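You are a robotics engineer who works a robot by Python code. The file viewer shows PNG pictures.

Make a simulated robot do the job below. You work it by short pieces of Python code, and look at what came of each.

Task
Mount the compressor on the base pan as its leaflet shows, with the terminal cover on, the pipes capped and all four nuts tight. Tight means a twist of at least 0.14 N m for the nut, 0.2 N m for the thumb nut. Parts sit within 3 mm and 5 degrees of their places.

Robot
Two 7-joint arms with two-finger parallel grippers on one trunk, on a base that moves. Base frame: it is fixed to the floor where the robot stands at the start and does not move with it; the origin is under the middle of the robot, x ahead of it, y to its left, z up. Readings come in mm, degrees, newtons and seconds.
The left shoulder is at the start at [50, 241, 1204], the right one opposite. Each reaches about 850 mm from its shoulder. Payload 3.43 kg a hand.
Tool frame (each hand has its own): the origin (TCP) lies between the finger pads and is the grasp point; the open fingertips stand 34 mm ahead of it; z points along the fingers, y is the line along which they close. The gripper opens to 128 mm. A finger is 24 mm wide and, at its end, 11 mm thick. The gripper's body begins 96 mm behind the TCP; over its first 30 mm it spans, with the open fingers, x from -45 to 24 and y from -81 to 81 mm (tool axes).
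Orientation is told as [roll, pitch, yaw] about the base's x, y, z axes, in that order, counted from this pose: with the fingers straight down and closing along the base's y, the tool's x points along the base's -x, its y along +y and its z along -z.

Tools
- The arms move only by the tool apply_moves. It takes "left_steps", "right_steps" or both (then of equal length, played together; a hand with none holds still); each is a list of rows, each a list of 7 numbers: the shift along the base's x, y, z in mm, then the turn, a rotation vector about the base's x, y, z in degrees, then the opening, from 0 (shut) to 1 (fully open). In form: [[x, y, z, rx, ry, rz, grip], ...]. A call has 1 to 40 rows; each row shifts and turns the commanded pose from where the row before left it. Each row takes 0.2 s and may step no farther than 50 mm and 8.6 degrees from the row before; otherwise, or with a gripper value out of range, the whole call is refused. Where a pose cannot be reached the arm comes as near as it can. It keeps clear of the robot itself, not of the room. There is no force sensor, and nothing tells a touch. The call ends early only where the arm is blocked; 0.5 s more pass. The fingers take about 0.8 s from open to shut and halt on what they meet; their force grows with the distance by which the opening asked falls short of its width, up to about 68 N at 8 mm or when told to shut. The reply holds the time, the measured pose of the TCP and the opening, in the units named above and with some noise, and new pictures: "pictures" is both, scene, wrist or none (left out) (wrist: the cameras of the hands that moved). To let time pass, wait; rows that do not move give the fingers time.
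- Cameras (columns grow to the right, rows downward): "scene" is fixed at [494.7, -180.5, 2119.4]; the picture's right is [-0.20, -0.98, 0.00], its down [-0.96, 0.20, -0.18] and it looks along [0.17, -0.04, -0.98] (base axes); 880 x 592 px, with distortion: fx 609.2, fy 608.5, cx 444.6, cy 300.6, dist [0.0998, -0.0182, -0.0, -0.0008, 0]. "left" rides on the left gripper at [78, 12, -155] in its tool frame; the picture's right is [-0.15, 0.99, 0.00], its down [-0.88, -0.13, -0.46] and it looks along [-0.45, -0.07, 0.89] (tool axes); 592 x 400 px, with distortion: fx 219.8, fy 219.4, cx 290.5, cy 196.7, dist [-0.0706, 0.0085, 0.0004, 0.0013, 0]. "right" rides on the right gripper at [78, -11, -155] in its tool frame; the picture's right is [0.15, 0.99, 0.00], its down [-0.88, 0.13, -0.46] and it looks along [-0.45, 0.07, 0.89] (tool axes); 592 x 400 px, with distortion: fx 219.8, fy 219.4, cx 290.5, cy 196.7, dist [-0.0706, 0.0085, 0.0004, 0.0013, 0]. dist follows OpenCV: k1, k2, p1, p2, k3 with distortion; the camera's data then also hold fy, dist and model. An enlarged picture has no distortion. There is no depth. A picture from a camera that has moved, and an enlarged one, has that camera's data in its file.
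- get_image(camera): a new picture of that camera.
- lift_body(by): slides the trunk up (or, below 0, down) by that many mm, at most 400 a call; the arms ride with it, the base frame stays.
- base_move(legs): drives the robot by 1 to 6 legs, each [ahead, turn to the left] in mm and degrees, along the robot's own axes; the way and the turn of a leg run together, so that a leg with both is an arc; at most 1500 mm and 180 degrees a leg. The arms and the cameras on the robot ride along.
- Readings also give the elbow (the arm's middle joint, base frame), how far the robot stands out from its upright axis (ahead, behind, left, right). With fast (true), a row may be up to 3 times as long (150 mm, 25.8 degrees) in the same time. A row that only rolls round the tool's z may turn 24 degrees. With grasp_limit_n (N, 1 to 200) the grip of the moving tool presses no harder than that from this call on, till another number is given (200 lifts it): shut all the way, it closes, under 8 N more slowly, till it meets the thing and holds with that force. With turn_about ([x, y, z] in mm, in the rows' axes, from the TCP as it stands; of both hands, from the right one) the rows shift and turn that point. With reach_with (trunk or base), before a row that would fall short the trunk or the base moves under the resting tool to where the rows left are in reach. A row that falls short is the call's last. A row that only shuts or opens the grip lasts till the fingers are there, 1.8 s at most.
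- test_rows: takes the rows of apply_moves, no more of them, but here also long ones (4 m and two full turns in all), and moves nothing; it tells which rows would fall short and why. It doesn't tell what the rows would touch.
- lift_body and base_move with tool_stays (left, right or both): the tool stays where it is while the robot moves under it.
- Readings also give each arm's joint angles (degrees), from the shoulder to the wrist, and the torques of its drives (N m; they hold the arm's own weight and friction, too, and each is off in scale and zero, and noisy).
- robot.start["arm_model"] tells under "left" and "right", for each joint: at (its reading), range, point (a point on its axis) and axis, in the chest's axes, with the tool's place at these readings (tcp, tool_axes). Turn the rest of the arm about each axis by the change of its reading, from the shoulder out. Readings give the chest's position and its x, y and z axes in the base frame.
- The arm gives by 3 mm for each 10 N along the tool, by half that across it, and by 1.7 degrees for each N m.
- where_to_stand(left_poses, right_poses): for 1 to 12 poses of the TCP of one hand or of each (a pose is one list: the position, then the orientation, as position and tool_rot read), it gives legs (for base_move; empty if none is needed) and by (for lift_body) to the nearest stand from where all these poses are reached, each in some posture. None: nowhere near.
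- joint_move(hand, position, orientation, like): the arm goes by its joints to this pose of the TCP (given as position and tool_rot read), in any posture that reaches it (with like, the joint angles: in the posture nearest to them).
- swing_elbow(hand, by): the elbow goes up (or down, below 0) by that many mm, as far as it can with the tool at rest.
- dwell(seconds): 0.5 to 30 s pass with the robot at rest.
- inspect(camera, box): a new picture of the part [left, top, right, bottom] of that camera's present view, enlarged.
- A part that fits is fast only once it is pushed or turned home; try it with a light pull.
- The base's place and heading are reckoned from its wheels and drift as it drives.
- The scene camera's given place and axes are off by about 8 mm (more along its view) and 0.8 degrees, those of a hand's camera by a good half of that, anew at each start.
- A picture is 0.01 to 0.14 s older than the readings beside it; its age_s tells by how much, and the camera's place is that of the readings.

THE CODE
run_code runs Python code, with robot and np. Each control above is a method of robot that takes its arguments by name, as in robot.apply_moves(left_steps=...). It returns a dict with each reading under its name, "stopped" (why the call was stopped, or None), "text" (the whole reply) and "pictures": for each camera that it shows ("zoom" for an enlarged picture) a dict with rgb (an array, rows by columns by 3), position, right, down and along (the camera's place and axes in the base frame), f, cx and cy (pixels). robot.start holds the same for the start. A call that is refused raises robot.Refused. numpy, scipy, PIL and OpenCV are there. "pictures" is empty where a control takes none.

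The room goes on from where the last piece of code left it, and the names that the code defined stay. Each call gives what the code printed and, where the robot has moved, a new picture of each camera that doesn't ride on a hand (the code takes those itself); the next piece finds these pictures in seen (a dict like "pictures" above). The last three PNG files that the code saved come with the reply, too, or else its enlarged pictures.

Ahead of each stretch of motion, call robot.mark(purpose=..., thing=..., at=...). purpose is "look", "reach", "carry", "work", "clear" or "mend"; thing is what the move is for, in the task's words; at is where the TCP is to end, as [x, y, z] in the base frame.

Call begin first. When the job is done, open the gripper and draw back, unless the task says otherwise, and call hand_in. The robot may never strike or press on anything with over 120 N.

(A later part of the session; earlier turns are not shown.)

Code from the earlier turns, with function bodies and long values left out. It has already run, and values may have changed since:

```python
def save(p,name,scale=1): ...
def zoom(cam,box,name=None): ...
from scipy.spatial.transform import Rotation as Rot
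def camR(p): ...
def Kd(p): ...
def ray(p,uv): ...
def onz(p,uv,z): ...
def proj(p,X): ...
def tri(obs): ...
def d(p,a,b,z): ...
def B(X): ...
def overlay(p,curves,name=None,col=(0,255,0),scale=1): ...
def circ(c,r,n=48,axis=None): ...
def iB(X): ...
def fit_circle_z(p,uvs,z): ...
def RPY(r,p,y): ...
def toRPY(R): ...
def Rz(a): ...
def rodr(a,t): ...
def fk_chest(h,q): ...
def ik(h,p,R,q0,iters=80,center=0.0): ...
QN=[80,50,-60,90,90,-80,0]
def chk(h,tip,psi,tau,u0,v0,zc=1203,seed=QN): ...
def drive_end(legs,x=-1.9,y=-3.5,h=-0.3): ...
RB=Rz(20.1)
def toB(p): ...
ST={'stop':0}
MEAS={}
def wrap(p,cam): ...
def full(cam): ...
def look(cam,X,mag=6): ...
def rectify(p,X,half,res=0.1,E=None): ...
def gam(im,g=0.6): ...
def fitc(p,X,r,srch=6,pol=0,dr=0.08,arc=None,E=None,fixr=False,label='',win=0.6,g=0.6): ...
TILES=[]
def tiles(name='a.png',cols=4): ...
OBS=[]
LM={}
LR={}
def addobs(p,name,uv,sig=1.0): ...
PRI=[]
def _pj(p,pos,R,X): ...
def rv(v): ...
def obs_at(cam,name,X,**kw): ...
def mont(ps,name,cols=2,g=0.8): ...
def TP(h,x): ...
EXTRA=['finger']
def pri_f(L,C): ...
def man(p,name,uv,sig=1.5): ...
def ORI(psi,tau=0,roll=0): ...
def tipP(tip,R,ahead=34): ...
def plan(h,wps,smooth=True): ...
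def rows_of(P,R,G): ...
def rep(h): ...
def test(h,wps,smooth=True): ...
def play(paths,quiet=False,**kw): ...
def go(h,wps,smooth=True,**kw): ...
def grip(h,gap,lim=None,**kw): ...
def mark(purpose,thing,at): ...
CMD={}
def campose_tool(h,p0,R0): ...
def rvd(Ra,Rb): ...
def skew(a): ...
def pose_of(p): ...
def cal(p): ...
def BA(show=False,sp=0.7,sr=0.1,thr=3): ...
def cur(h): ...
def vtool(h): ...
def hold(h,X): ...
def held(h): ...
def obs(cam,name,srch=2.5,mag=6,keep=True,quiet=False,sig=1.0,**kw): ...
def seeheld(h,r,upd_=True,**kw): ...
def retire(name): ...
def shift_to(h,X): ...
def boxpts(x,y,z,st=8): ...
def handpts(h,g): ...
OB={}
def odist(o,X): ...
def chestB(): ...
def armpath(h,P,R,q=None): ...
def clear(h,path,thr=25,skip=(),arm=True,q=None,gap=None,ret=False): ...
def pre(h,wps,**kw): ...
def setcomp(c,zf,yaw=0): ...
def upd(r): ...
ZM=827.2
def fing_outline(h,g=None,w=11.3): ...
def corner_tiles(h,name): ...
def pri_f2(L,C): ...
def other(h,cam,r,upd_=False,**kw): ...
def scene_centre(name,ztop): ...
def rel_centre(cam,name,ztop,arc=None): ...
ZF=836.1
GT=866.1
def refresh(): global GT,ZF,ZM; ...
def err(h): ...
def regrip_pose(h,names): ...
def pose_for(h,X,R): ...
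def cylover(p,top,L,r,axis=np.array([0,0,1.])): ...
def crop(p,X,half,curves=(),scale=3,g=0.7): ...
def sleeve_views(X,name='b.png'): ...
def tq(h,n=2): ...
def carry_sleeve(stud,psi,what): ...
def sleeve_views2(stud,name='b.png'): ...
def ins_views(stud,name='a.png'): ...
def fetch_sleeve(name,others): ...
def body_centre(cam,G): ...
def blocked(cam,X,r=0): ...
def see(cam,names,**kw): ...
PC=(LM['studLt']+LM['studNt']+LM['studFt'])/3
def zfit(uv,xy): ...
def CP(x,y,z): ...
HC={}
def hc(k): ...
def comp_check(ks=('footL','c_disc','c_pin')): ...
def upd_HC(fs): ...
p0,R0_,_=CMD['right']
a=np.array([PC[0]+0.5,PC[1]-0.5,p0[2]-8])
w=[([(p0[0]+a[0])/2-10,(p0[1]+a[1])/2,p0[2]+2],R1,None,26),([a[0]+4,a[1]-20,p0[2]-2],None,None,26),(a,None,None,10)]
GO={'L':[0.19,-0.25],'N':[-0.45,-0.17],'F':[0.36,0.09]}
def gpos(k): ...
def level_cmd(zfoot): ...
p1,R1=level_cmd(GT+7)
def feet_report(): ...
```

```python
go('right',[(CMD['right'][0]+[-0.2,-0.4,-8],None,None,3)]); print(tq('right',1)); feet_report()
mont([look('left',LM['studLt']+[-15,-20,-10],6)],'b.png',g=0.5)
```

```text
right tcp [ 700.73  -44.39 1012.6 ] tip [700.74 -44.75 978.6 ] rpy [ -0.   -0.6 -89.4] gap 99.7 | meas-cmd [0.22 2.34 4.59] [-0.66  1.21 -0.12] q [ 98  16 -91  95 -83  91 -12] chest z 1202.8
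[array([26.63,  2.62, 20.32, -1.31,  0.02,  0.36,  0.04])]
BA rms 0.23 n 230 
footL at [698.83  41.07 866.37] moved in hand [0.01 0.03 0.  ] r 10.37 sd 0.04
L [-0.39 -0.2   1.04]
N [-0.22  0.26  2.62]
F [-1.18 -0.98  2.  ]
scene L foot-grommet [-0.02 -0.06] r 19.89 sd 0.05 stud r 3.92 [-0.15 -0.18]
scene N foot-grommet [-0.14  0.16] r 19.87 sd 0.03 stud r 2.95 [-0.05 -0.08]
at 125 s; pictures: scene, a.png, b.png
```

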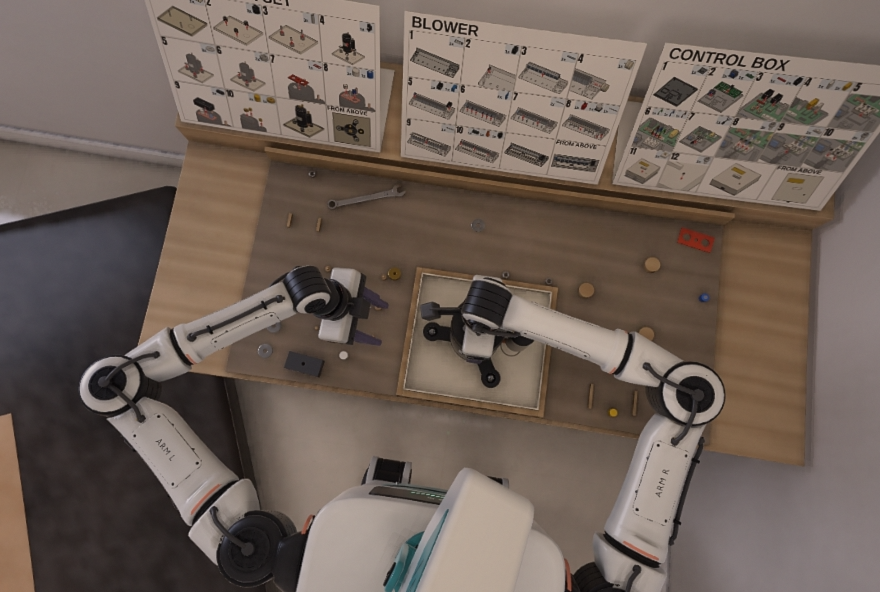

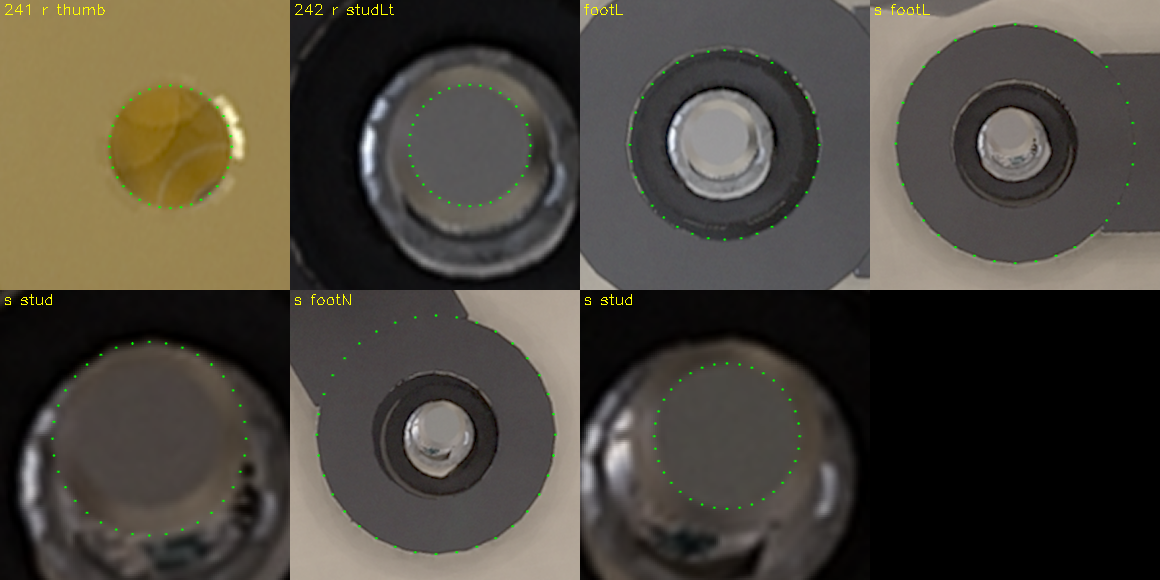

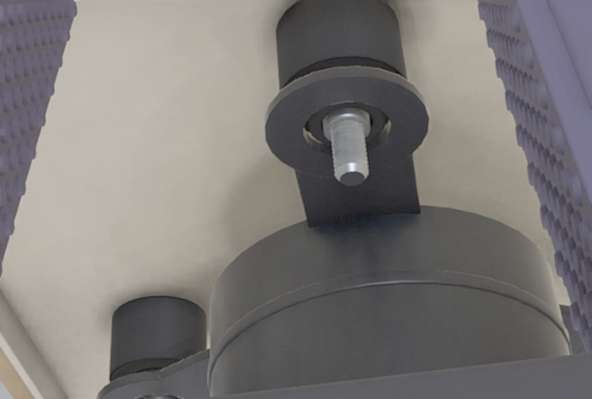

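```python
p0,R0_,_=CMD['right']; R1=Rz(0.2)@R0_
go('right',[(p0+[0,0,6],None,None,4),(p0+[0.5,0.5,9.5],R1,None,2)],smooth=False); print(tq('right',1)); feet_report()
```

```text
right tcp [ 698.81  -44.67 1016.  ] tip [699.17 -44.78 982.  ] rpy [  0.6  -0.2 -89.1] gap 99.7 | meas-cmd [-2.2   1.56 -1.51] [-0.25  0.62 -0.02] q [ 98  17 -91  96 -83  90 -12] chest z 1205.2
[array([31.  ,  2.59, 25.27, -3.34, -0.15,  0.25, -0.03])]
BA rms 0.23 n 232 
footL at [699.1   41.63 870.81] moved in hand [ 0.01 -0.    0.  ] r 10.39 sd 0.06
L [-0.13  0.4   5.49]
N [1.   0.3  5.55]
F [0.03 0.17 5.97]
scene L foot-grommet [0.06 0.43] r 19.89 sd 0.05 stud r 2.95 [-0.02 -0.15]
scene N foot-grommet [1.14 0.09] r 19.85 sd 0.05 stud r 2.96 [-0.04 -0.11]
at 126 s; pictures: scene, a.png
```

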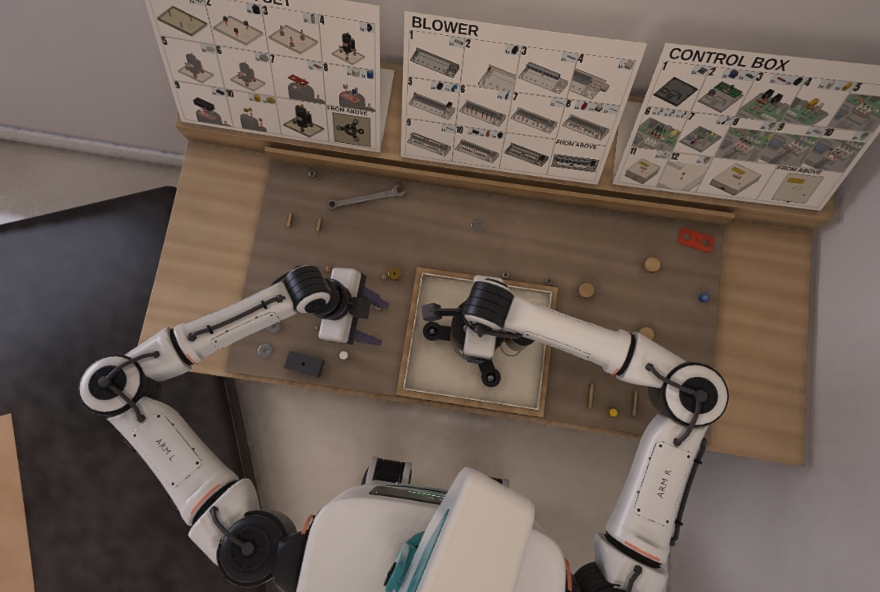

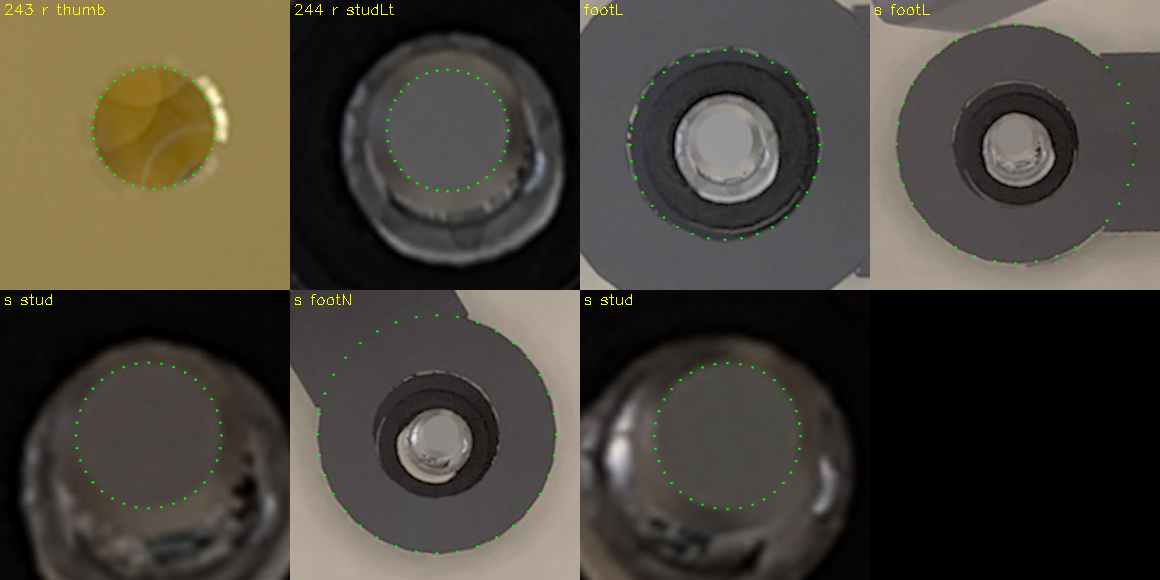

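```python
go('right',[(CMD['right'][0]+[-0.35,-0.05,-6.5],None,None,2.5)],smooth=False); print(tq('right',1)); feet_report()
```

```text
right tcp [ 697.73  -45.49 1010.  ] tip [698.09 -45.6  976.  ] rpy [  0.6  -0.2 -89.1] gap 99.7 | meas-cmd [-2.94  0.79 -1.01] [-0.25  0.62 -0.02] q [ 98  17 -91  96 -83  90 -12] chest z 1205.3
[array([30.92,  1.99, 25.33, -3.29, -0.18,  0.24, -0.02])]
BA rms 0.23 n 234 
footL at [698.57  41.94 863.83] moved in hand [-0.   -0.01  0.  ] r 10.38 sd 0.04
L [-0.64  0.72 -1.5 ]
N [ 0.56  0.58 -1.73]
F [-0.4   0.53 -0.97]
scene L foot-grommet [-0.7   0.03] r 19.92 sd 0.05 stud r 3.28 [0.26 0.52]
scene N foot-grommet [0.63 0.2 ] r 19.89 sd 0.04 stud r 2.95 [-0.03 -0.13]
at 128 s; pictures: scene, a.png
```

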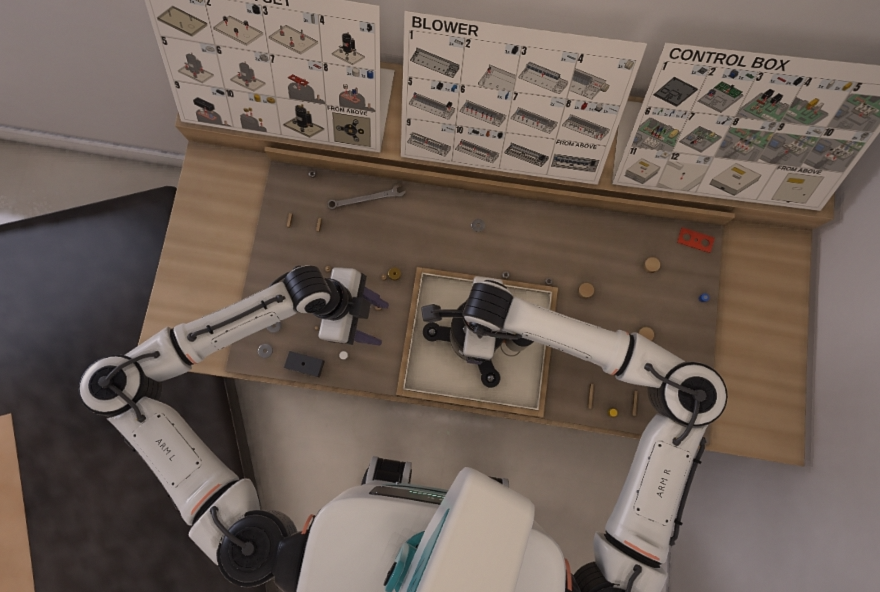

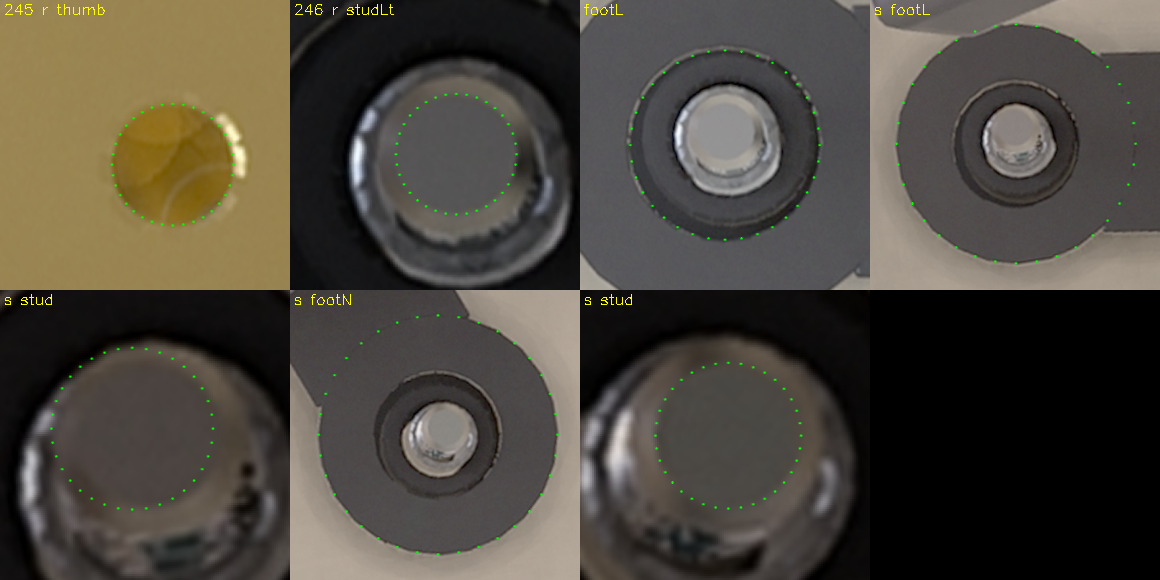

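```python
go('right',[(CMD['right'][0]+[0.3,-0.3,-10],None,None,2.5)],smooth=False); print(tq('right',1)); feet_report()
mont([look('left',LM['studLt']+[-15,-20,-10],6)],'b.png',g=0.5)
```

```text
right tcp [ 699.1  -46.9 1004.9] tip [699.22 -46.9  970.9 ] rpy [  0.2   0.  -88.9] gap 99.7 | meas-cmd [-1.87 -0.33  3.89] [-0.06  1.02  0.18] q [ 98  17 -92  95 -83  90 -12] chest z 1201.3
[array([27.42,  0.32, 21.9 , -2.24, -0.16, -0.22,  0.02])]
248 right studLt d [ 0.89 -0.95] r 3.23 sd 0.06 n 26 REJECTED
BA rms 0.23 n 235 
footL at [698.1   40.61 860.4 ] moved in hand [-0.04 -0.    0.  ] r 10.39 sd 0.08
L [-1.1  -0.55 -4.92]
N [ 0.37 -0.86 -4.61]
F [-0.6  -0.6  -4.88]
scene L foot-grommet [-0.86  0.08] r 19.88 sd 0.04 stud r 2.97 [ 0.02 -0.14]
scene N foot-grommet [ 0.35 -0.29] r 19.85 sd 0.04 stud r 2.97 [-0.02 -0.09]
at 129 s; pictures: scene, a.png, b.png
```

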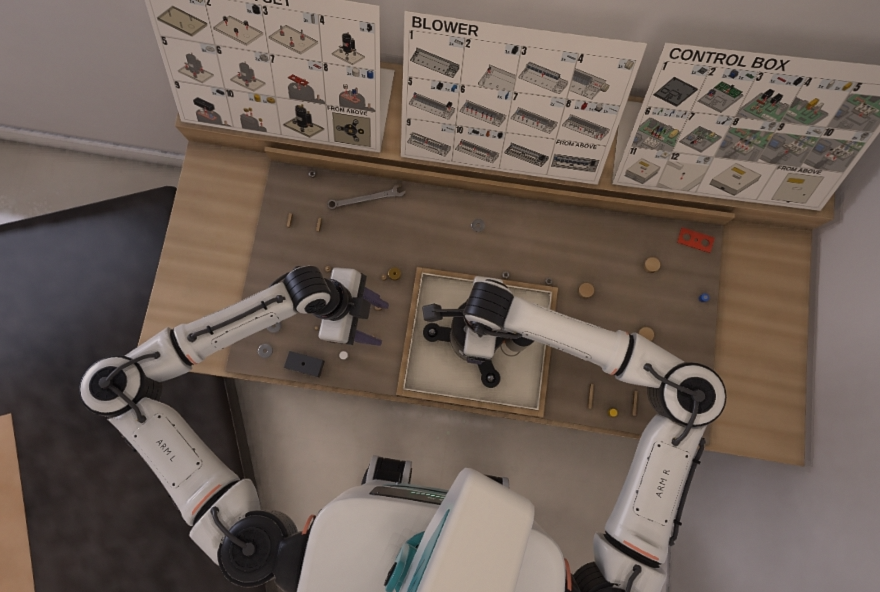

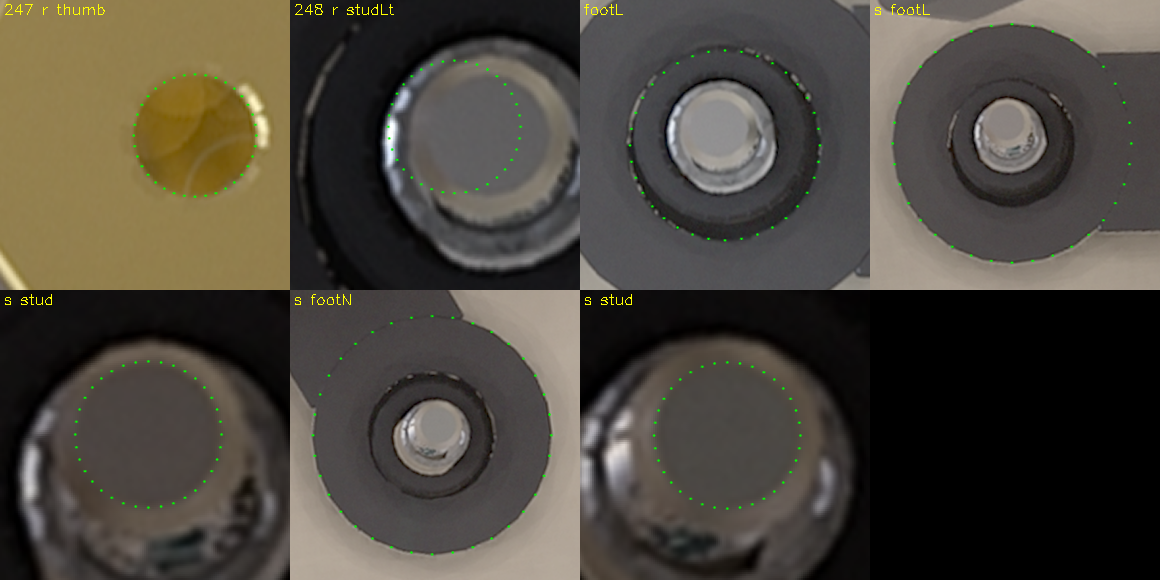

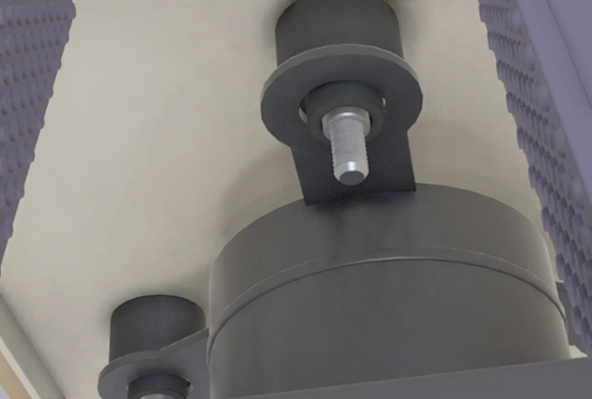

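```python
mark('clear','compressor',CMD['right'][0]+[0,0,125]); grip('right',128)
CCp=PC+[-0.5,-0.2,0]; setcomp(CCp,857.5,0.9); OB['acc']=('cyl',OB['acc'][1],24.5,ZF,1027.5); OB['pipe2']=('cyl',OB['pipe2'][1],5,ZF,1058)
def corner_pose(X,psi,tau,fwd=3.0):
    """TCP so that the fingers' lowest corner is at height X[2], fwd behind the point X"""
    R=ORI(psi,tau); f=np.array([np.cos(np.radians(psi)),np.sin(np.radians(psi)),0])
    return np.array(X,float)-fwd*f-R@[11.5,0,34],R
def handclear(h,p,R,g,names=('comp','acc','tstud','pipe1','pipe2','rimL','rimR','rimN','rimF','bench')):
    return min(odist(OB[n],v@R.T+p).min() for k,v in handpts(h,g).items() for n in names)
cp,cR=chestB()
def bestq(h,p,R,seed):
    q,e_,mg,pts=ik(h,(p-cp)@cR,cR.T@R,seed,iters=60,center=0.3); pts=pts@cR.T+cp
    X=np.vstack([np.linspace(pts[1],pts[3],12),np.linspace(pts[3],pts[5],12)])
    ac=min(odist(OB[n],X).min() for n in('comp','acc','tstud','pipe1','pipe2'))-48
    return q,e_,mg,ac,pts
OUT={'L':-89.1,'N':30.9,'F':150.9}
for k in 'LNF':
    S=np.array([*LM['stud%st'%k][:2],871])
    for tau in (15,20,25,30,40):
        line=''
        for h in ('left','right'):
            s=''
            for phi in range(-90,91,10):
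                p,R=corner_pose(S,OUT[k]+phi,tau); c=handclear(h,p,R,24)
                if c<4: s+='.'; continue
                ok=False
                for j7 in (0,110,-110):
                    seed=QN[:6]+[j7] if h=='left' else [80,40,-85,90,-100,85,j7]
                    q,e_,mg,ac,pts=bestq(h,p,R,seed)
                    if e_<1 and mg>6 and ac>5 and (pts[5][0]-cp[0]>215): ok=True;break
                s+=('O' if phi==0 else 'o') if ok else 'x'
            line+=' %s %s'%(h[0],s)
        print(k,tau,line)
```

```text
right tcp [698.07 -46.43 998.9 ] tip [698.72 -46.36 964.91] rpy [  1.1   0.1 -89. ] gap 127.7 | meas-cmd [-2.89  0.15 -2.11] [0.06 0.12 0.08] q [ 98  17 -94  96 -83  87 -12] chest z 1203.8
L 15  l ......oooOooo...... r ......oooOooo......
L 20  l .....ooooOoooo..... r .....xxxxxoooo.....
L 25  l ....oooooOooooo.... r ....xxxxxxxxxoo....
L 30  l ...ooooooOoooooo... r ...xxxxxxxxxxxoo...
L 40  l .ooooooooOoooooooo. r .xxxxxxxxxxxxxxxoo.
N 15  l ......oooO......... r ......oooO.........
N 20  l .....ooooOo........ r .....ooooOo........
N 25  l ....oooooOoo....... r ....oooooOoo.......
N 30  l ...ooooooOxx....... r ...ooooxxxxo.......
N 40  l .ooxxxxxxxxxxx..... r .ooxxxxxxxxxoo.....
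F 15  l .........xxxx...... r .........Oooo......
F 20  l ........xxxxxx..... r ........oOoooo.....
F 25  l .......xxxxxxxx.... r .......ooOooooo....
F 30  l .......xxxxxxxxx... r .......ooOoxxxxx...
F 40  l .....xxxxxxxxxxxxo. r .....ooooxxxxxxxxx.
at 131 s; pictures: scene
```

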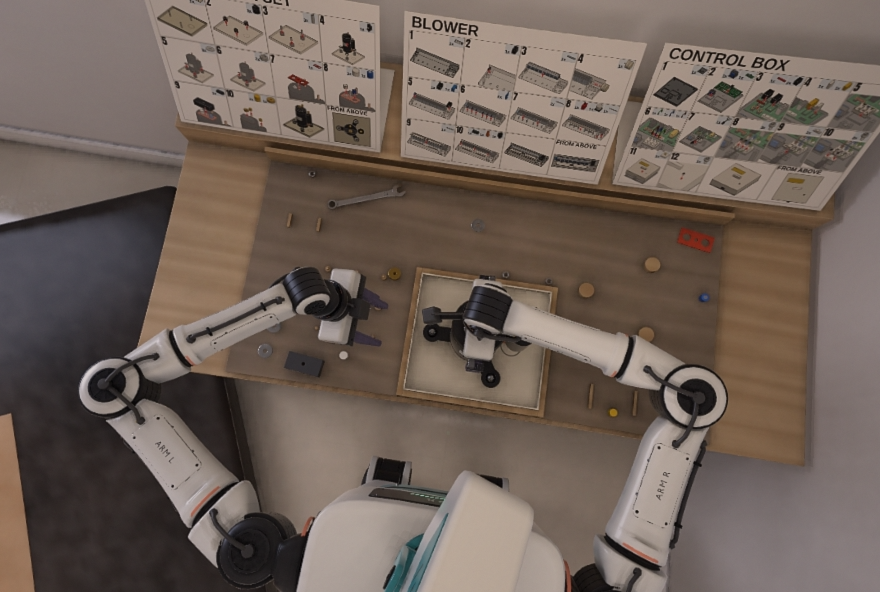

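```python
p0,R0_,_=CMD['right']; W3=LM['wash3']
pw,Rw=corner_pose([W3[0],W3[1],ZM],18,23,2.0)
w=[([p0[0],p0[1],1132],None,None,30),([800,-60,1128],ORI(-50,8),52),([890,-50,1010],ORI(0,20)),(pw+[-8,-3,35],Rw)]
pre('right',w+[(pw,)])
```

```text
near: fing-bench 0.0@22, fing-tstud 1.9@6, body-tstud 5.2@0, fing-comp 10.3@0, arm-pipe2 14.8@22, cam-comp 15.1@19, fing-pipe1 15.4@6, cam-pipe1 16.5@18, body-pipe1 18.2@0, arm-comp 20.0@22, arm-pipe1 24.1@22 of 22
  ik err 0.0 margin 12 end q [  80   -6  -97   32 -100   57 -156]
22 rows: every row is in reach
at 131 s; pictures: scene
```

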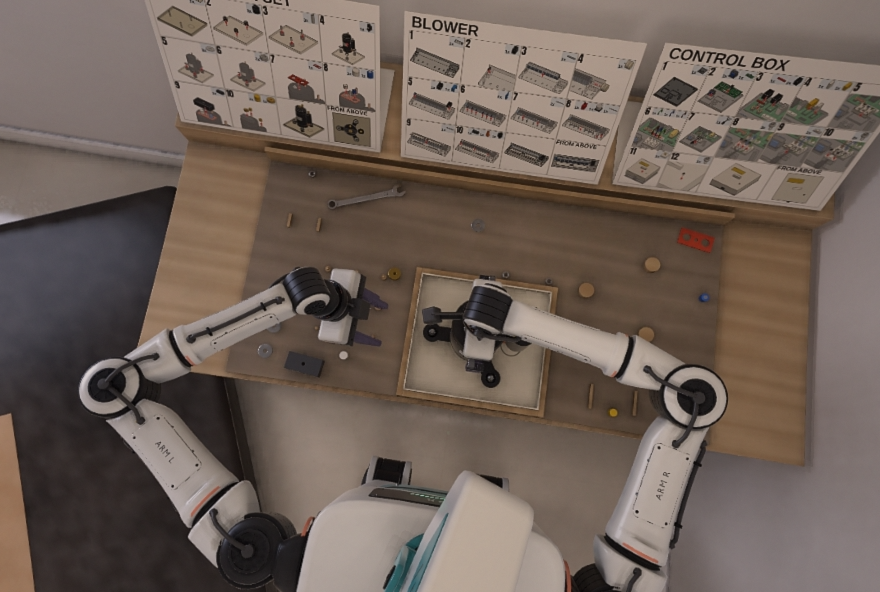

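```python
w=[([p0[0],p0[1],1150],None,None,30),([800,-60,1140],ORI(-50,8)),([890,-50,1015],ORI(0,20),52),(pw+[-8,-3,35],Rw)]
clear('right',plan('right',w)); t=test('right',w)
assert 'every row is in reach' in t['text']
mark('reach','washer',pw); go('right',w)
print(RB@np.array(ST['r']['right_elbow'])); clear('right',plan('right',[(pw,)]))
see('right',['wash3','thumb'],srch=3); BA(['wash3','right']); tiles('a.png'); save(full('right'),'b.png',1.5)
```

```text
near: body-tstud 5.2@0, fing-comp 10.3@0, cam-comp 16.6@20, cam-pipe1 17.9@19, body-pipe1 18.2@0 of 22
  ik err 0.0 margin 10 end q [  84   -1  -97   43 -101   60 -150]
22 rows: every row is in reach
right tcp [935.  -21.7 900.2] tip [947.67 -17.52 868.93] rpy [  0.1 -23.1  18. ] gap 51.7 | meas-cmd [-5.03  0.66 -1.48] [ 0.12 -0.07  0.04] q [  84    0  -99   45  -99   59 -149] chest z 1204.3
[ 624.39 -245.47 1172.9 ]
near: fing-bench 0.0@1, arm-pipe2 15.7@1, arm-comp 20.4@1, arm-pipe1 23.9@1 of 1
  ik err 0.0 margin 16 end q [  80   -6  -99   32  -98   56 -156]
249 right thumb d [-1.31  1.52] r 3.72 sd 0.09 n 85 REJECTED
BA rms 0.23 n 236 
  wash3 [952.52 -17.92 832.87] [0.47 0.32 0.51]
  right [-0.15  0.45 -8.39 -0.08 -0.31 -0.51] [0.27 0.33 0.4  0.06 0.06 0.05]
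at 136 s; pictures: scene, a.png, b.png
```

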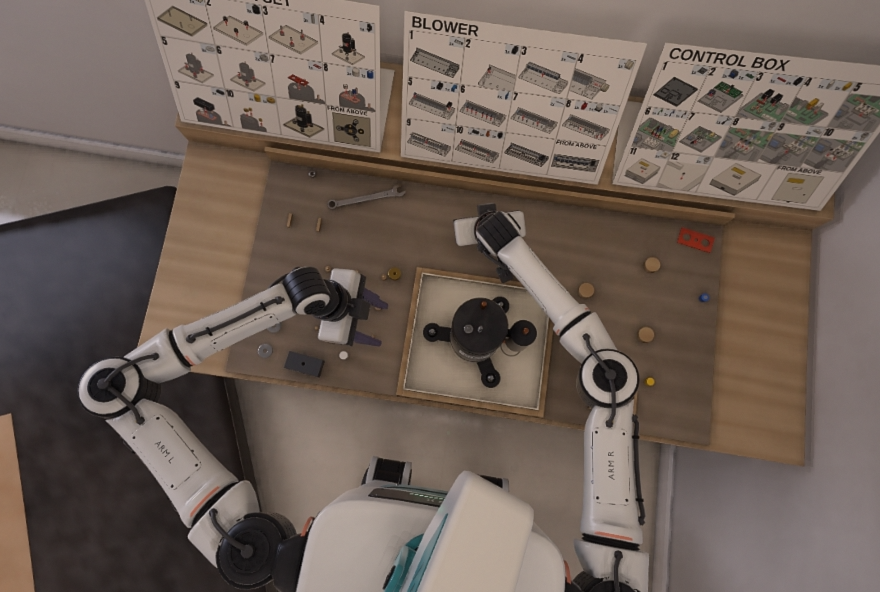

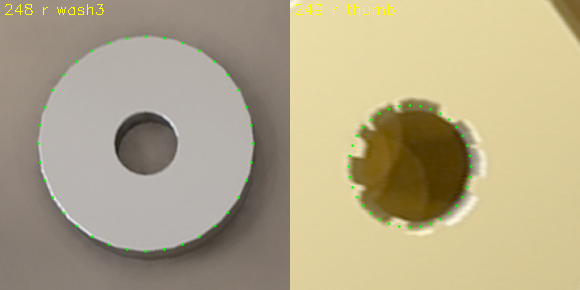

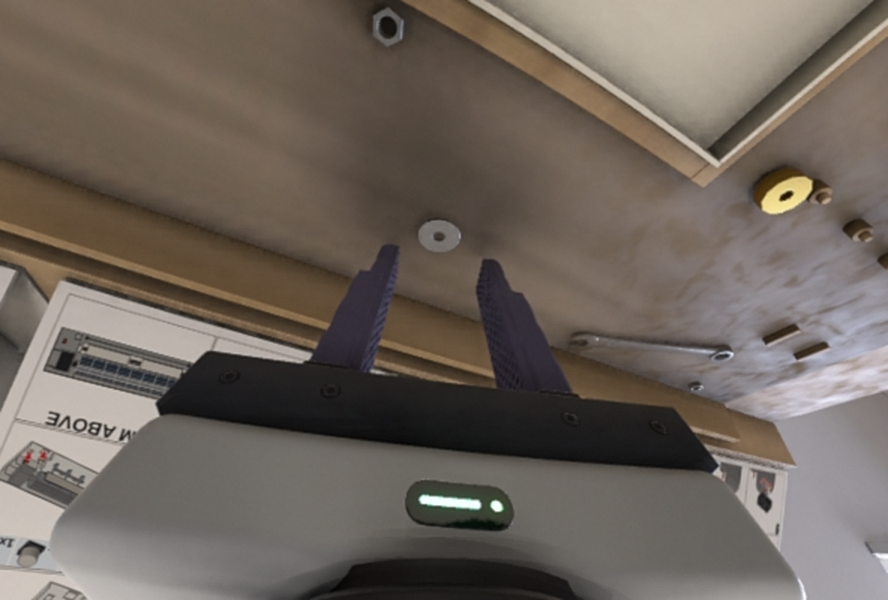

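```python
refresh()
for k in 'LNF':
    S=LM['stud%st'%k]; X=np.array([S[0],S[1],GT-5]); p=look('scene',X,8); f=fitc(p,X,20,srch=1.9,dr=0.01,pol=-1,g=0.5,label='s foot'+k); print(k,f['C']-X,f['r'],f['sd'])
tiles('b.png')
OB['cover']=('box',(575,254,ZM),(610,329,ZM+24)); OB['pegs']=('box',(660,150,ZM),(810,292,ZM+21))
W=LM['wash1']; pw,Rw=corner_pose([W[0],W[1],ZM],-90,15,2.5)
w=[([668,330,925],Rw,44),(pw+[0,0,22],None,None,25)]
pre('left',w); mark('reach','washer',pw); go('left',w)
see('left',['wash1','wash2','cover','white']); BA(['wash1']); print(err('left')); tiles('a.png')
```

```text
L [-0.64 -0.27  0.  ] 19.85944262319109 0.03459264561675463
N [-0.05 -0.62  0.  ] 19.845535762296645 0.047569805142883885
F [-0.06  0.14  0.  ] 19.87265185467722 0.043151346478860646
near: fing-bench 22.0@9 of 9
  ik err 0.0 margin 33 end q [ 78  81 -93 101 100 -71 -74]
9 rows: every row is in reach
left tcp [662.07 374.65 889.7 ] tip [661.91 365.96 856.83] rpy [ -0.3 -14.8 -89.9] gap 50.6 | meas-cmd [-0.21  0.47  1.  ] [0.2  0.29 0.02] q [ 74  81 -88 101 100 -73 -73] chest z 1204.3
cover hidden
white hidden
BA rms 0.23 n 238 
  wash1 [662.19 373.6  833.36] [0.26 0.3  0.46]
[0.58 0.76 0.36]
at 139 s; pictures: scene, b.png, a.png
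```

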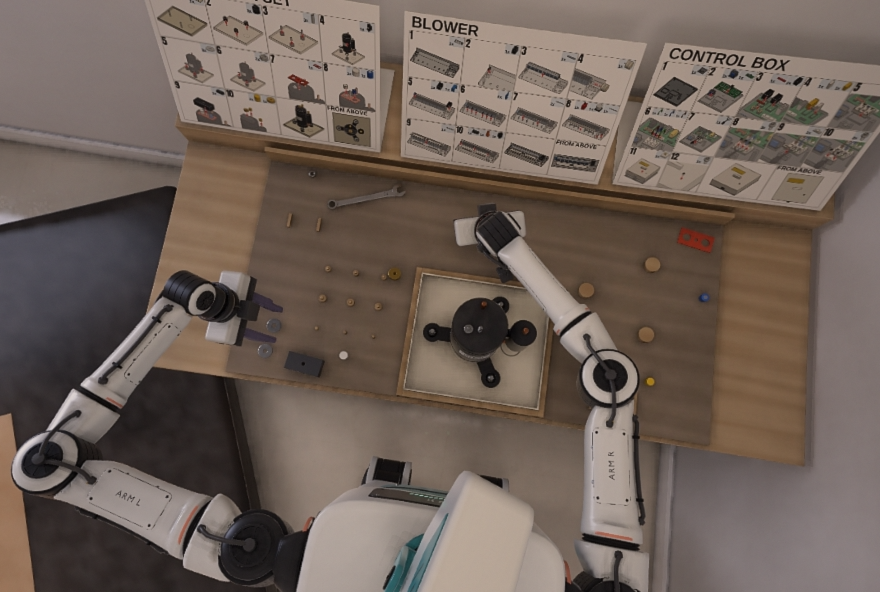

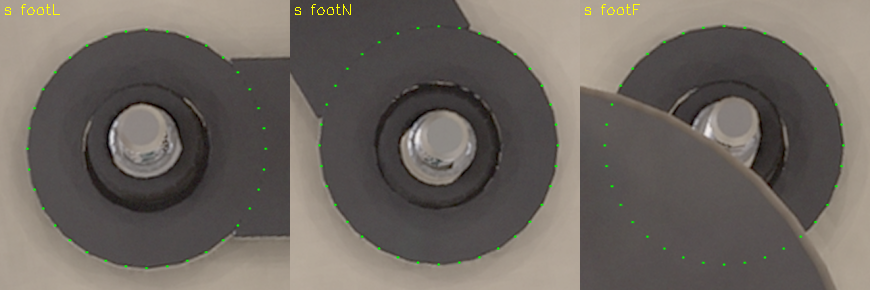

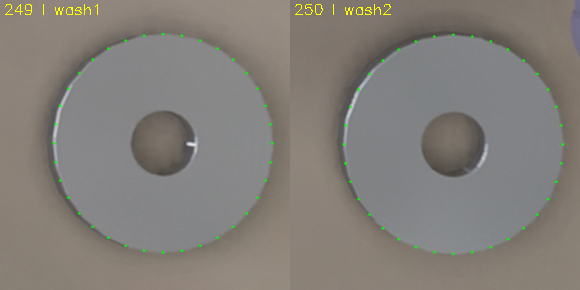

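```python
refresh(); W=LM['wash1']; pw,Rw=corner_pose([W[0],W[1],ZM-1.2],-90,15,2.5); e=err('left')
go('left',[(pw-e+[0,0,4],None,None,10),(pw-e,None,None,3)],grasp_limit_n=25); print(tq('left'))
see('left',['wash1','wash2']); BA(); tp,tR=vtool('left'); print('corner',tp+tR@[11.5,0,34]-LM['wash1'],'err',err('left')); TILES.clear()
p=look('left',LM['wash1'],6); mont([overlay(dict(p,rgb=gam(p['rgb'],0.7)),fing_outline('left',MEAS['left'][2]+2.6),scale=1.5)],'b.png',g=1)
```

```text
left tcp [661.2  372.09 868.  ] tip [661.1  363.35 835.14] rpy [ -0.2 -14.9 -89.9] gap 43.5 | meas-cmd [-0.4  -0.95  2.38] [0.1  0.19 0.05] q [ 72  80 -89 100  99 -69 -74] chest z 1204.4
[array([ 5.82,  1.9 ,  8.54,  0.23,  0.38, -0.12, -0.01]), array([ 4.75,  2.39,  7.18,  1.38,  0.24, -0.03,  0.07])]
BA rms 0.23 n 240 
corner [-0.19  2.04 -1.2 ] err [0.42 0.16 2.46]
at 140 s; pictures: scene, b.png
```

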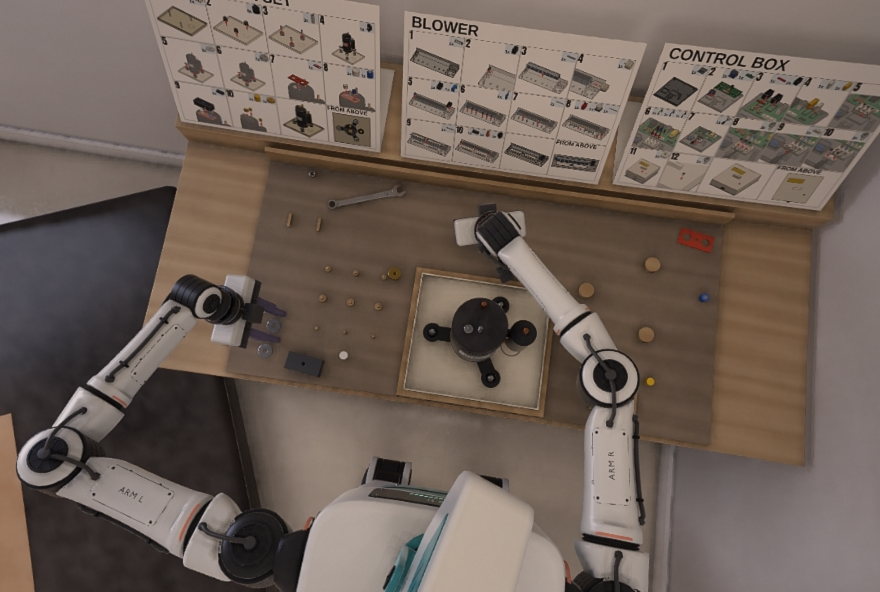

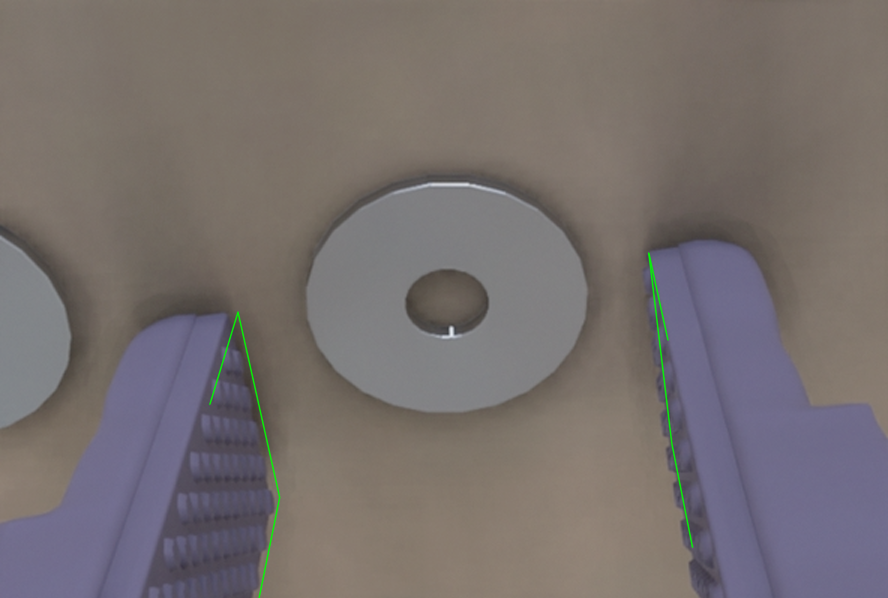

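```python
def plate_pose(cam,X,r_out,r_in,pol=1):
    """centre and tilt of a held ring from its outline"""
    p=look(cam,X,6); f=fitc(p,X,r_out,srch=2.5,dr=0.02,pol=pol,label='outer',win=0.5); g_=fitc(p,f['C'],r_in,srch=0.8,dr=0.05,label='hole',win=0.3)
    print('outer',f['C']-X,'r %.2f sd %.2f'%(f['r'],f['sd']),'hole',g_['C']-X,'r %.2f sd %.2f'%(g_['r'],g_['sd'])); return f,g_
grip('left',0,lim=25); see('left',['wash2']); BA(); hold('left',LM['wash1']); seeheld('left',14.9,pol=1,dr=0.02)
S=LM['studLt']; p0=CMD['left'][0]; a=pose_for('left',S+[0,0,2+8],ORI(-89,15))
mark('carry','washer onto the left stud',a-[0,0,20])
w=[([p0[0],p0[1]-3,p0[2]+30],None,None,14),([p0[0]+15,p0[1]-90,a[2]+4],),(a+[0,22,2],ORI(-89,15)),(a,None,None,12)]
pre('left',w); go('left',w)
see('left',['studLt','thumb','white']); BA(); plate_pose('left',held('left'),14.9,4.5); print('to stud',LM['studLt']-held('left')); tiles('a.png',6)
p=look('left',held('left'),6); mont([overlay(dict(p,rgb=gam(p['rgb'],0.7)),[circ(LM['studLt'],2.95),circ(held('left'),14.9)],scale=1.5)],'b.png',g=1)
```

```text
left tcp [661.54 372.32 867.1 ] tip [661.51 363.69 834.21] rpy [  0.  -14.7 -90.2] gap 28.0 | meas-cmd [-0.06 -0.71  1.48] [ 0.3 -0.  -0.2] q [ 72  80 -89 100  98 -69 -74] chest z 1204.3
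BA rms 0.23 n 241 
held [660.75 371.16 833.47] slip [-1.49 -2.33  0.  ] r 14.18 sd 0.09 n 52
near: fing-bench -1.6@0, fing-studL 12.6@14, fing-comp 18.8@14, body-comp 18.9@14 of 14
  ik err 0.0 margin 32 end q [ 80  35 -88 105  87 -75 -20]
14 rows: every row is in reach
left tcp [697.85  42.94 925.7 ] tip [697.97  34.14 892.86] rpy [ -0.  -15.  -89.2] gap 28.0 | meas-cmd [-1.61 -0.06  0.86] [-0.   0.  -0.2] q [ 84  35 -92 106  89 -72 -19] chest z 1202.9
white out of view
BA rms 0.24 n 243 
outer [0.   0.46 0.  ] r 14.83 sd 0.04 hole [0.08 0.38 0.  ] r 4.21 sd 0.03
to stud [-0.52 -0.19 -9.54]
at 146 s; pictures: scene, a.png, b.png
```

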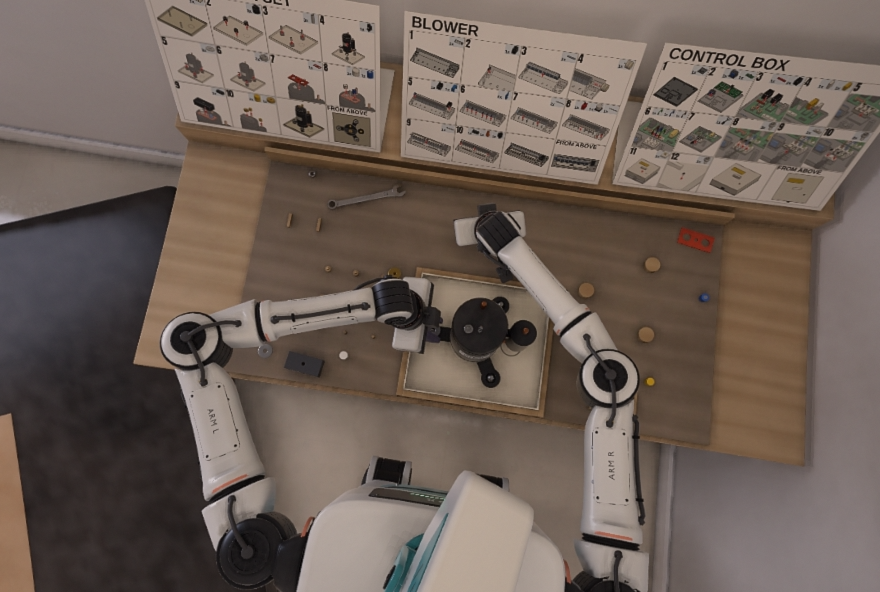

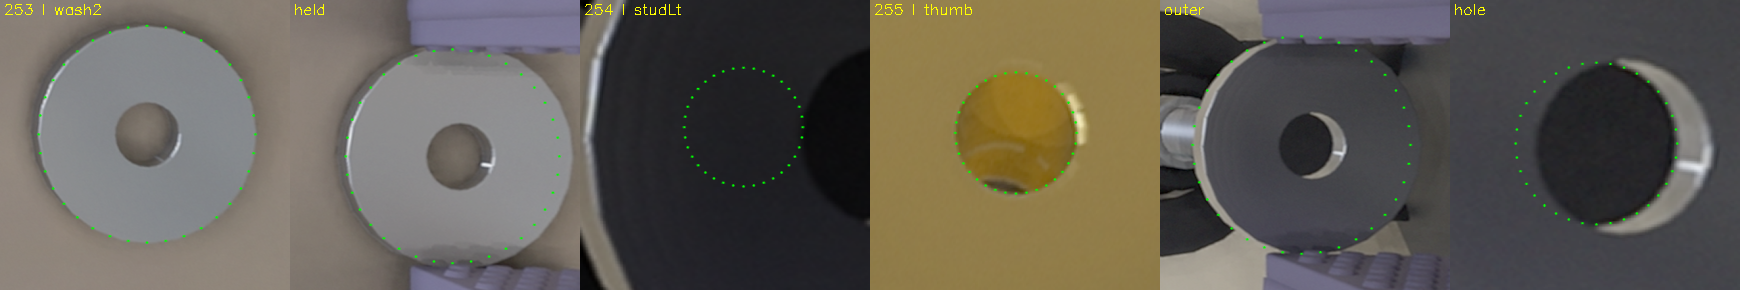

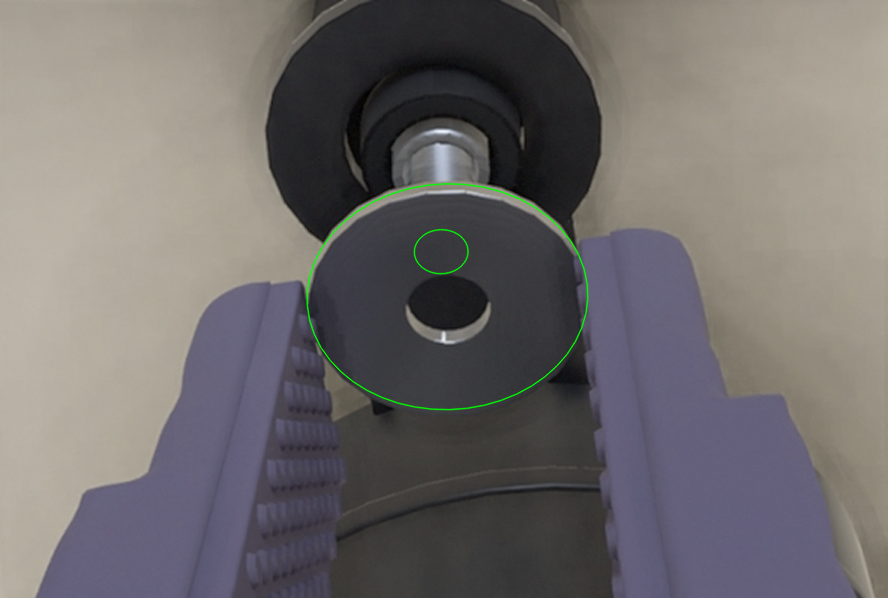

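```python
OBS[254]['on']=False
fs=open('fitc.py').read().replace("return dict(C=C,","return dict(w=float(np.median(w)/res),C=C,"); exec(fs); open('fitc.py','w').write(fs)
def obs(cam,name,srch=2.5,mag=6,keep=True,quiet=False,sig=1.0,**kw):
    X=LM[name]; r,k0=LR[name]; k=dict(k0); k.update(kw)
    p=look(cam,X,mag); uv=proj(p,X); Hh,W=p['rgb'].shape[:2]; m=r*p['f']/max((X-p['position'])@p['along'],1)*0.8
    if (X-p['position'])@p['along']<50 or not(m<uv[0]<W-m and m<uv[1]<Hh-m): print(name,'out of view'); return None
    f=fitc(p,X,r,srch=srch,label='%d %s %s'%(len(OBS),cam[0],name),**k)
    good=f['w']>5 and f['sd']<0.085 and f['n']>=(45 if not k.get('arc') else 20) and abs(f['r']-r)<max(0.2,r*k.get('dr',.08))
    if not quiet or not good: print(len(OBS),cam,name,'d',f['C'][:2]-X[:2],'r %.2f sd %.2f n %d w %.0f'%(f['r'],f['sd'],f['n'],f['w']),'' if good else 'REJECTED')
    if keep and good: addobs(p,name,f['uv'],sig)
    return f
LM['fL']=np.array([*(LM['studLt'][:2]+[-0.64,-0.15]),GT-5]); LR['fL']=(19.9,{'dr':0.01,'g':0.5,'win':0.4})
obs('left','studLt',keep=False); obs('left','studNt',keep=False); obs('left','fL',keep=False,arc=[(120,240)]); BA()
X=held('left')+[0,-1.2,0]; p=look('left',X,6); f=fitc(p,X,4.5,srch=1,dr=0.01,fixr=True,label='hole',arc=[(-70,70)],pol=1,win=0.4); print(f['C']-X)
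ps=look('scene',X,8); g_=fitc(ps,X,14.9,srch=2.5,dr=0.01,label='scene'); g2=fitc(ps,g_['C'],4.5,srch=1,dr=0.03,label='scene hole'); print(g_['C']-X,g_['r'],g_['sd'],g2['C']-X,g2['r'])
print(tri([(p,f['uv']),(ps,g_['uv'])]),LM['studLt']); tiles('a.png',6)
```

```text
256 left studLt d [-0.43 -0.42] r 2.83 sd 0.05 n 58 w 2 REJECTED
256 left studNt d [ 3.42 -3.17] r 2.85 sd 0.07 n 29 w 5 REJECTED
256 left fL d [0.47 0.86] r 19.86 sd 0.04 n 40 w 65 
BA rms 0.23 n 242 
[-0.05  0.1   0.  ]
[-1.11 -0.25  0.  ] 15.04964984181874 0.05254287834574877 [-1.04 -0.34  0.  ] 4.254188165818255
(array([699.36,  39.59, 890.45]), [0.46, 0.46]) [698.99  41.34 881.38]
at 146 s; pictures: a.png
```

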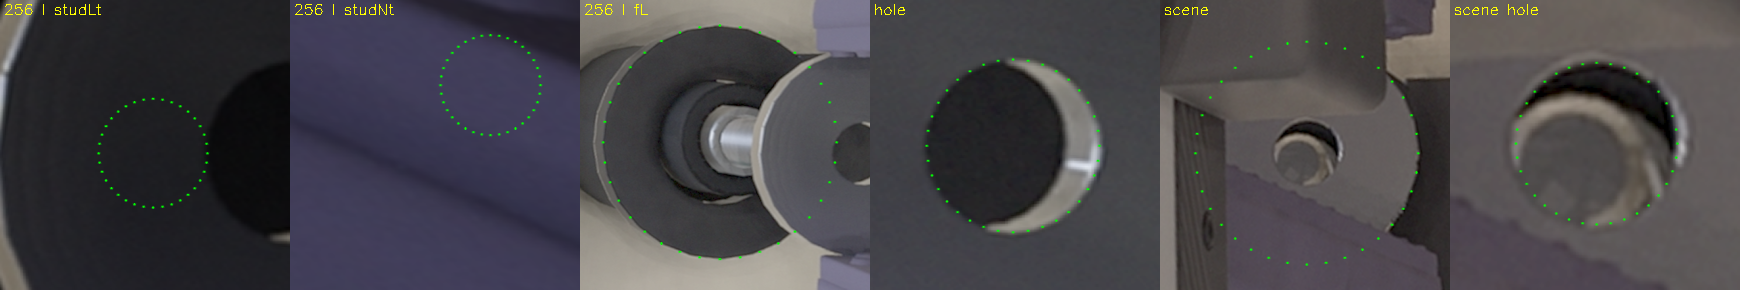

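```python
for k,arc in (('L',None),('N',None),('F',[(-150,40)])):
    S=LM['stud%st'%k]; LM['f'+k]=np.array([S[0],S[1],GT-5]); LR['f'+k]=(19.87,{'dr':0.005,'g':0.5,'win':0.35})
FO={'L':[-0.64,-0.15],'N':[-0.03,-0.5],'F':[-0.05,0.3]}
for k in 'LNF': LM['f'+k][:2]+=FO[k]
EXTRA+=['fL','fN','fF']
PRI.append(lambda L,C:np.concatenate([(L('f'+k)-L('stud%st'%k)-[*FO[k],-21])/[.15,.15,.3] for k in 'LNF']))
obs('left','fL',arc=[(110,250)]); BA(); X=tri([(cal(p),f['uv']),(ps,g_['uv'])]); print(X); hold('left',X[0]); TILES.clear()
S=LM['studLt']; a=shift_to('left',S+[0,-0.1,3]); b=shift_to('left',S+[0,-0.1,-11.3])
go('left',[(a,None,None,3),(b,None,None,4)]); print(tq('left'))
obs('left','fL',arc=[(130,230)]); see('left',['studLt','thumb']); BA(); print('to stud',LM['studLt']-held('left'),err('left')); TILES.clear()
p=look('left',held('left'),6); mont([p],'b.png',g=0.7)
```

```text
256 left fL d [0.81 0.4 ] r 19.80 sd 0.04 n 47 w 65 
BA rms 0.23 n 243 
(array([699.03,  39.63, 891.23]), [0.24, 0.24])
left tcp [699.21  42.69 904.2 ] tip [699.4   33.84 871.37] rpy [  0.1 -15.1 -89.2] gap 28.1 | meas-cmd [-0.23 -1.9   0.54] [-0.1  -0.1  -0.17] q [ 82  35 -93 105  86 -70 -20] chest z 1202.9
[array([9.42, 0.02, 9.1 , 0.82, 0.12, 0.25, 0.06]), array([8.93, 0.17, 8.66, 0.96, 0.  , 0.28, 0.06])]
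257 left fL d [0.04 0.19] r 20.08 sd 0.04 n 34 w 55 REJECTED
BA rms 0.23 n 245 
to stud [-0.12  0.51 11.5 ] [ 0.44 -0.47  0.43]
at 147 s; pictures: scene, b.png
```

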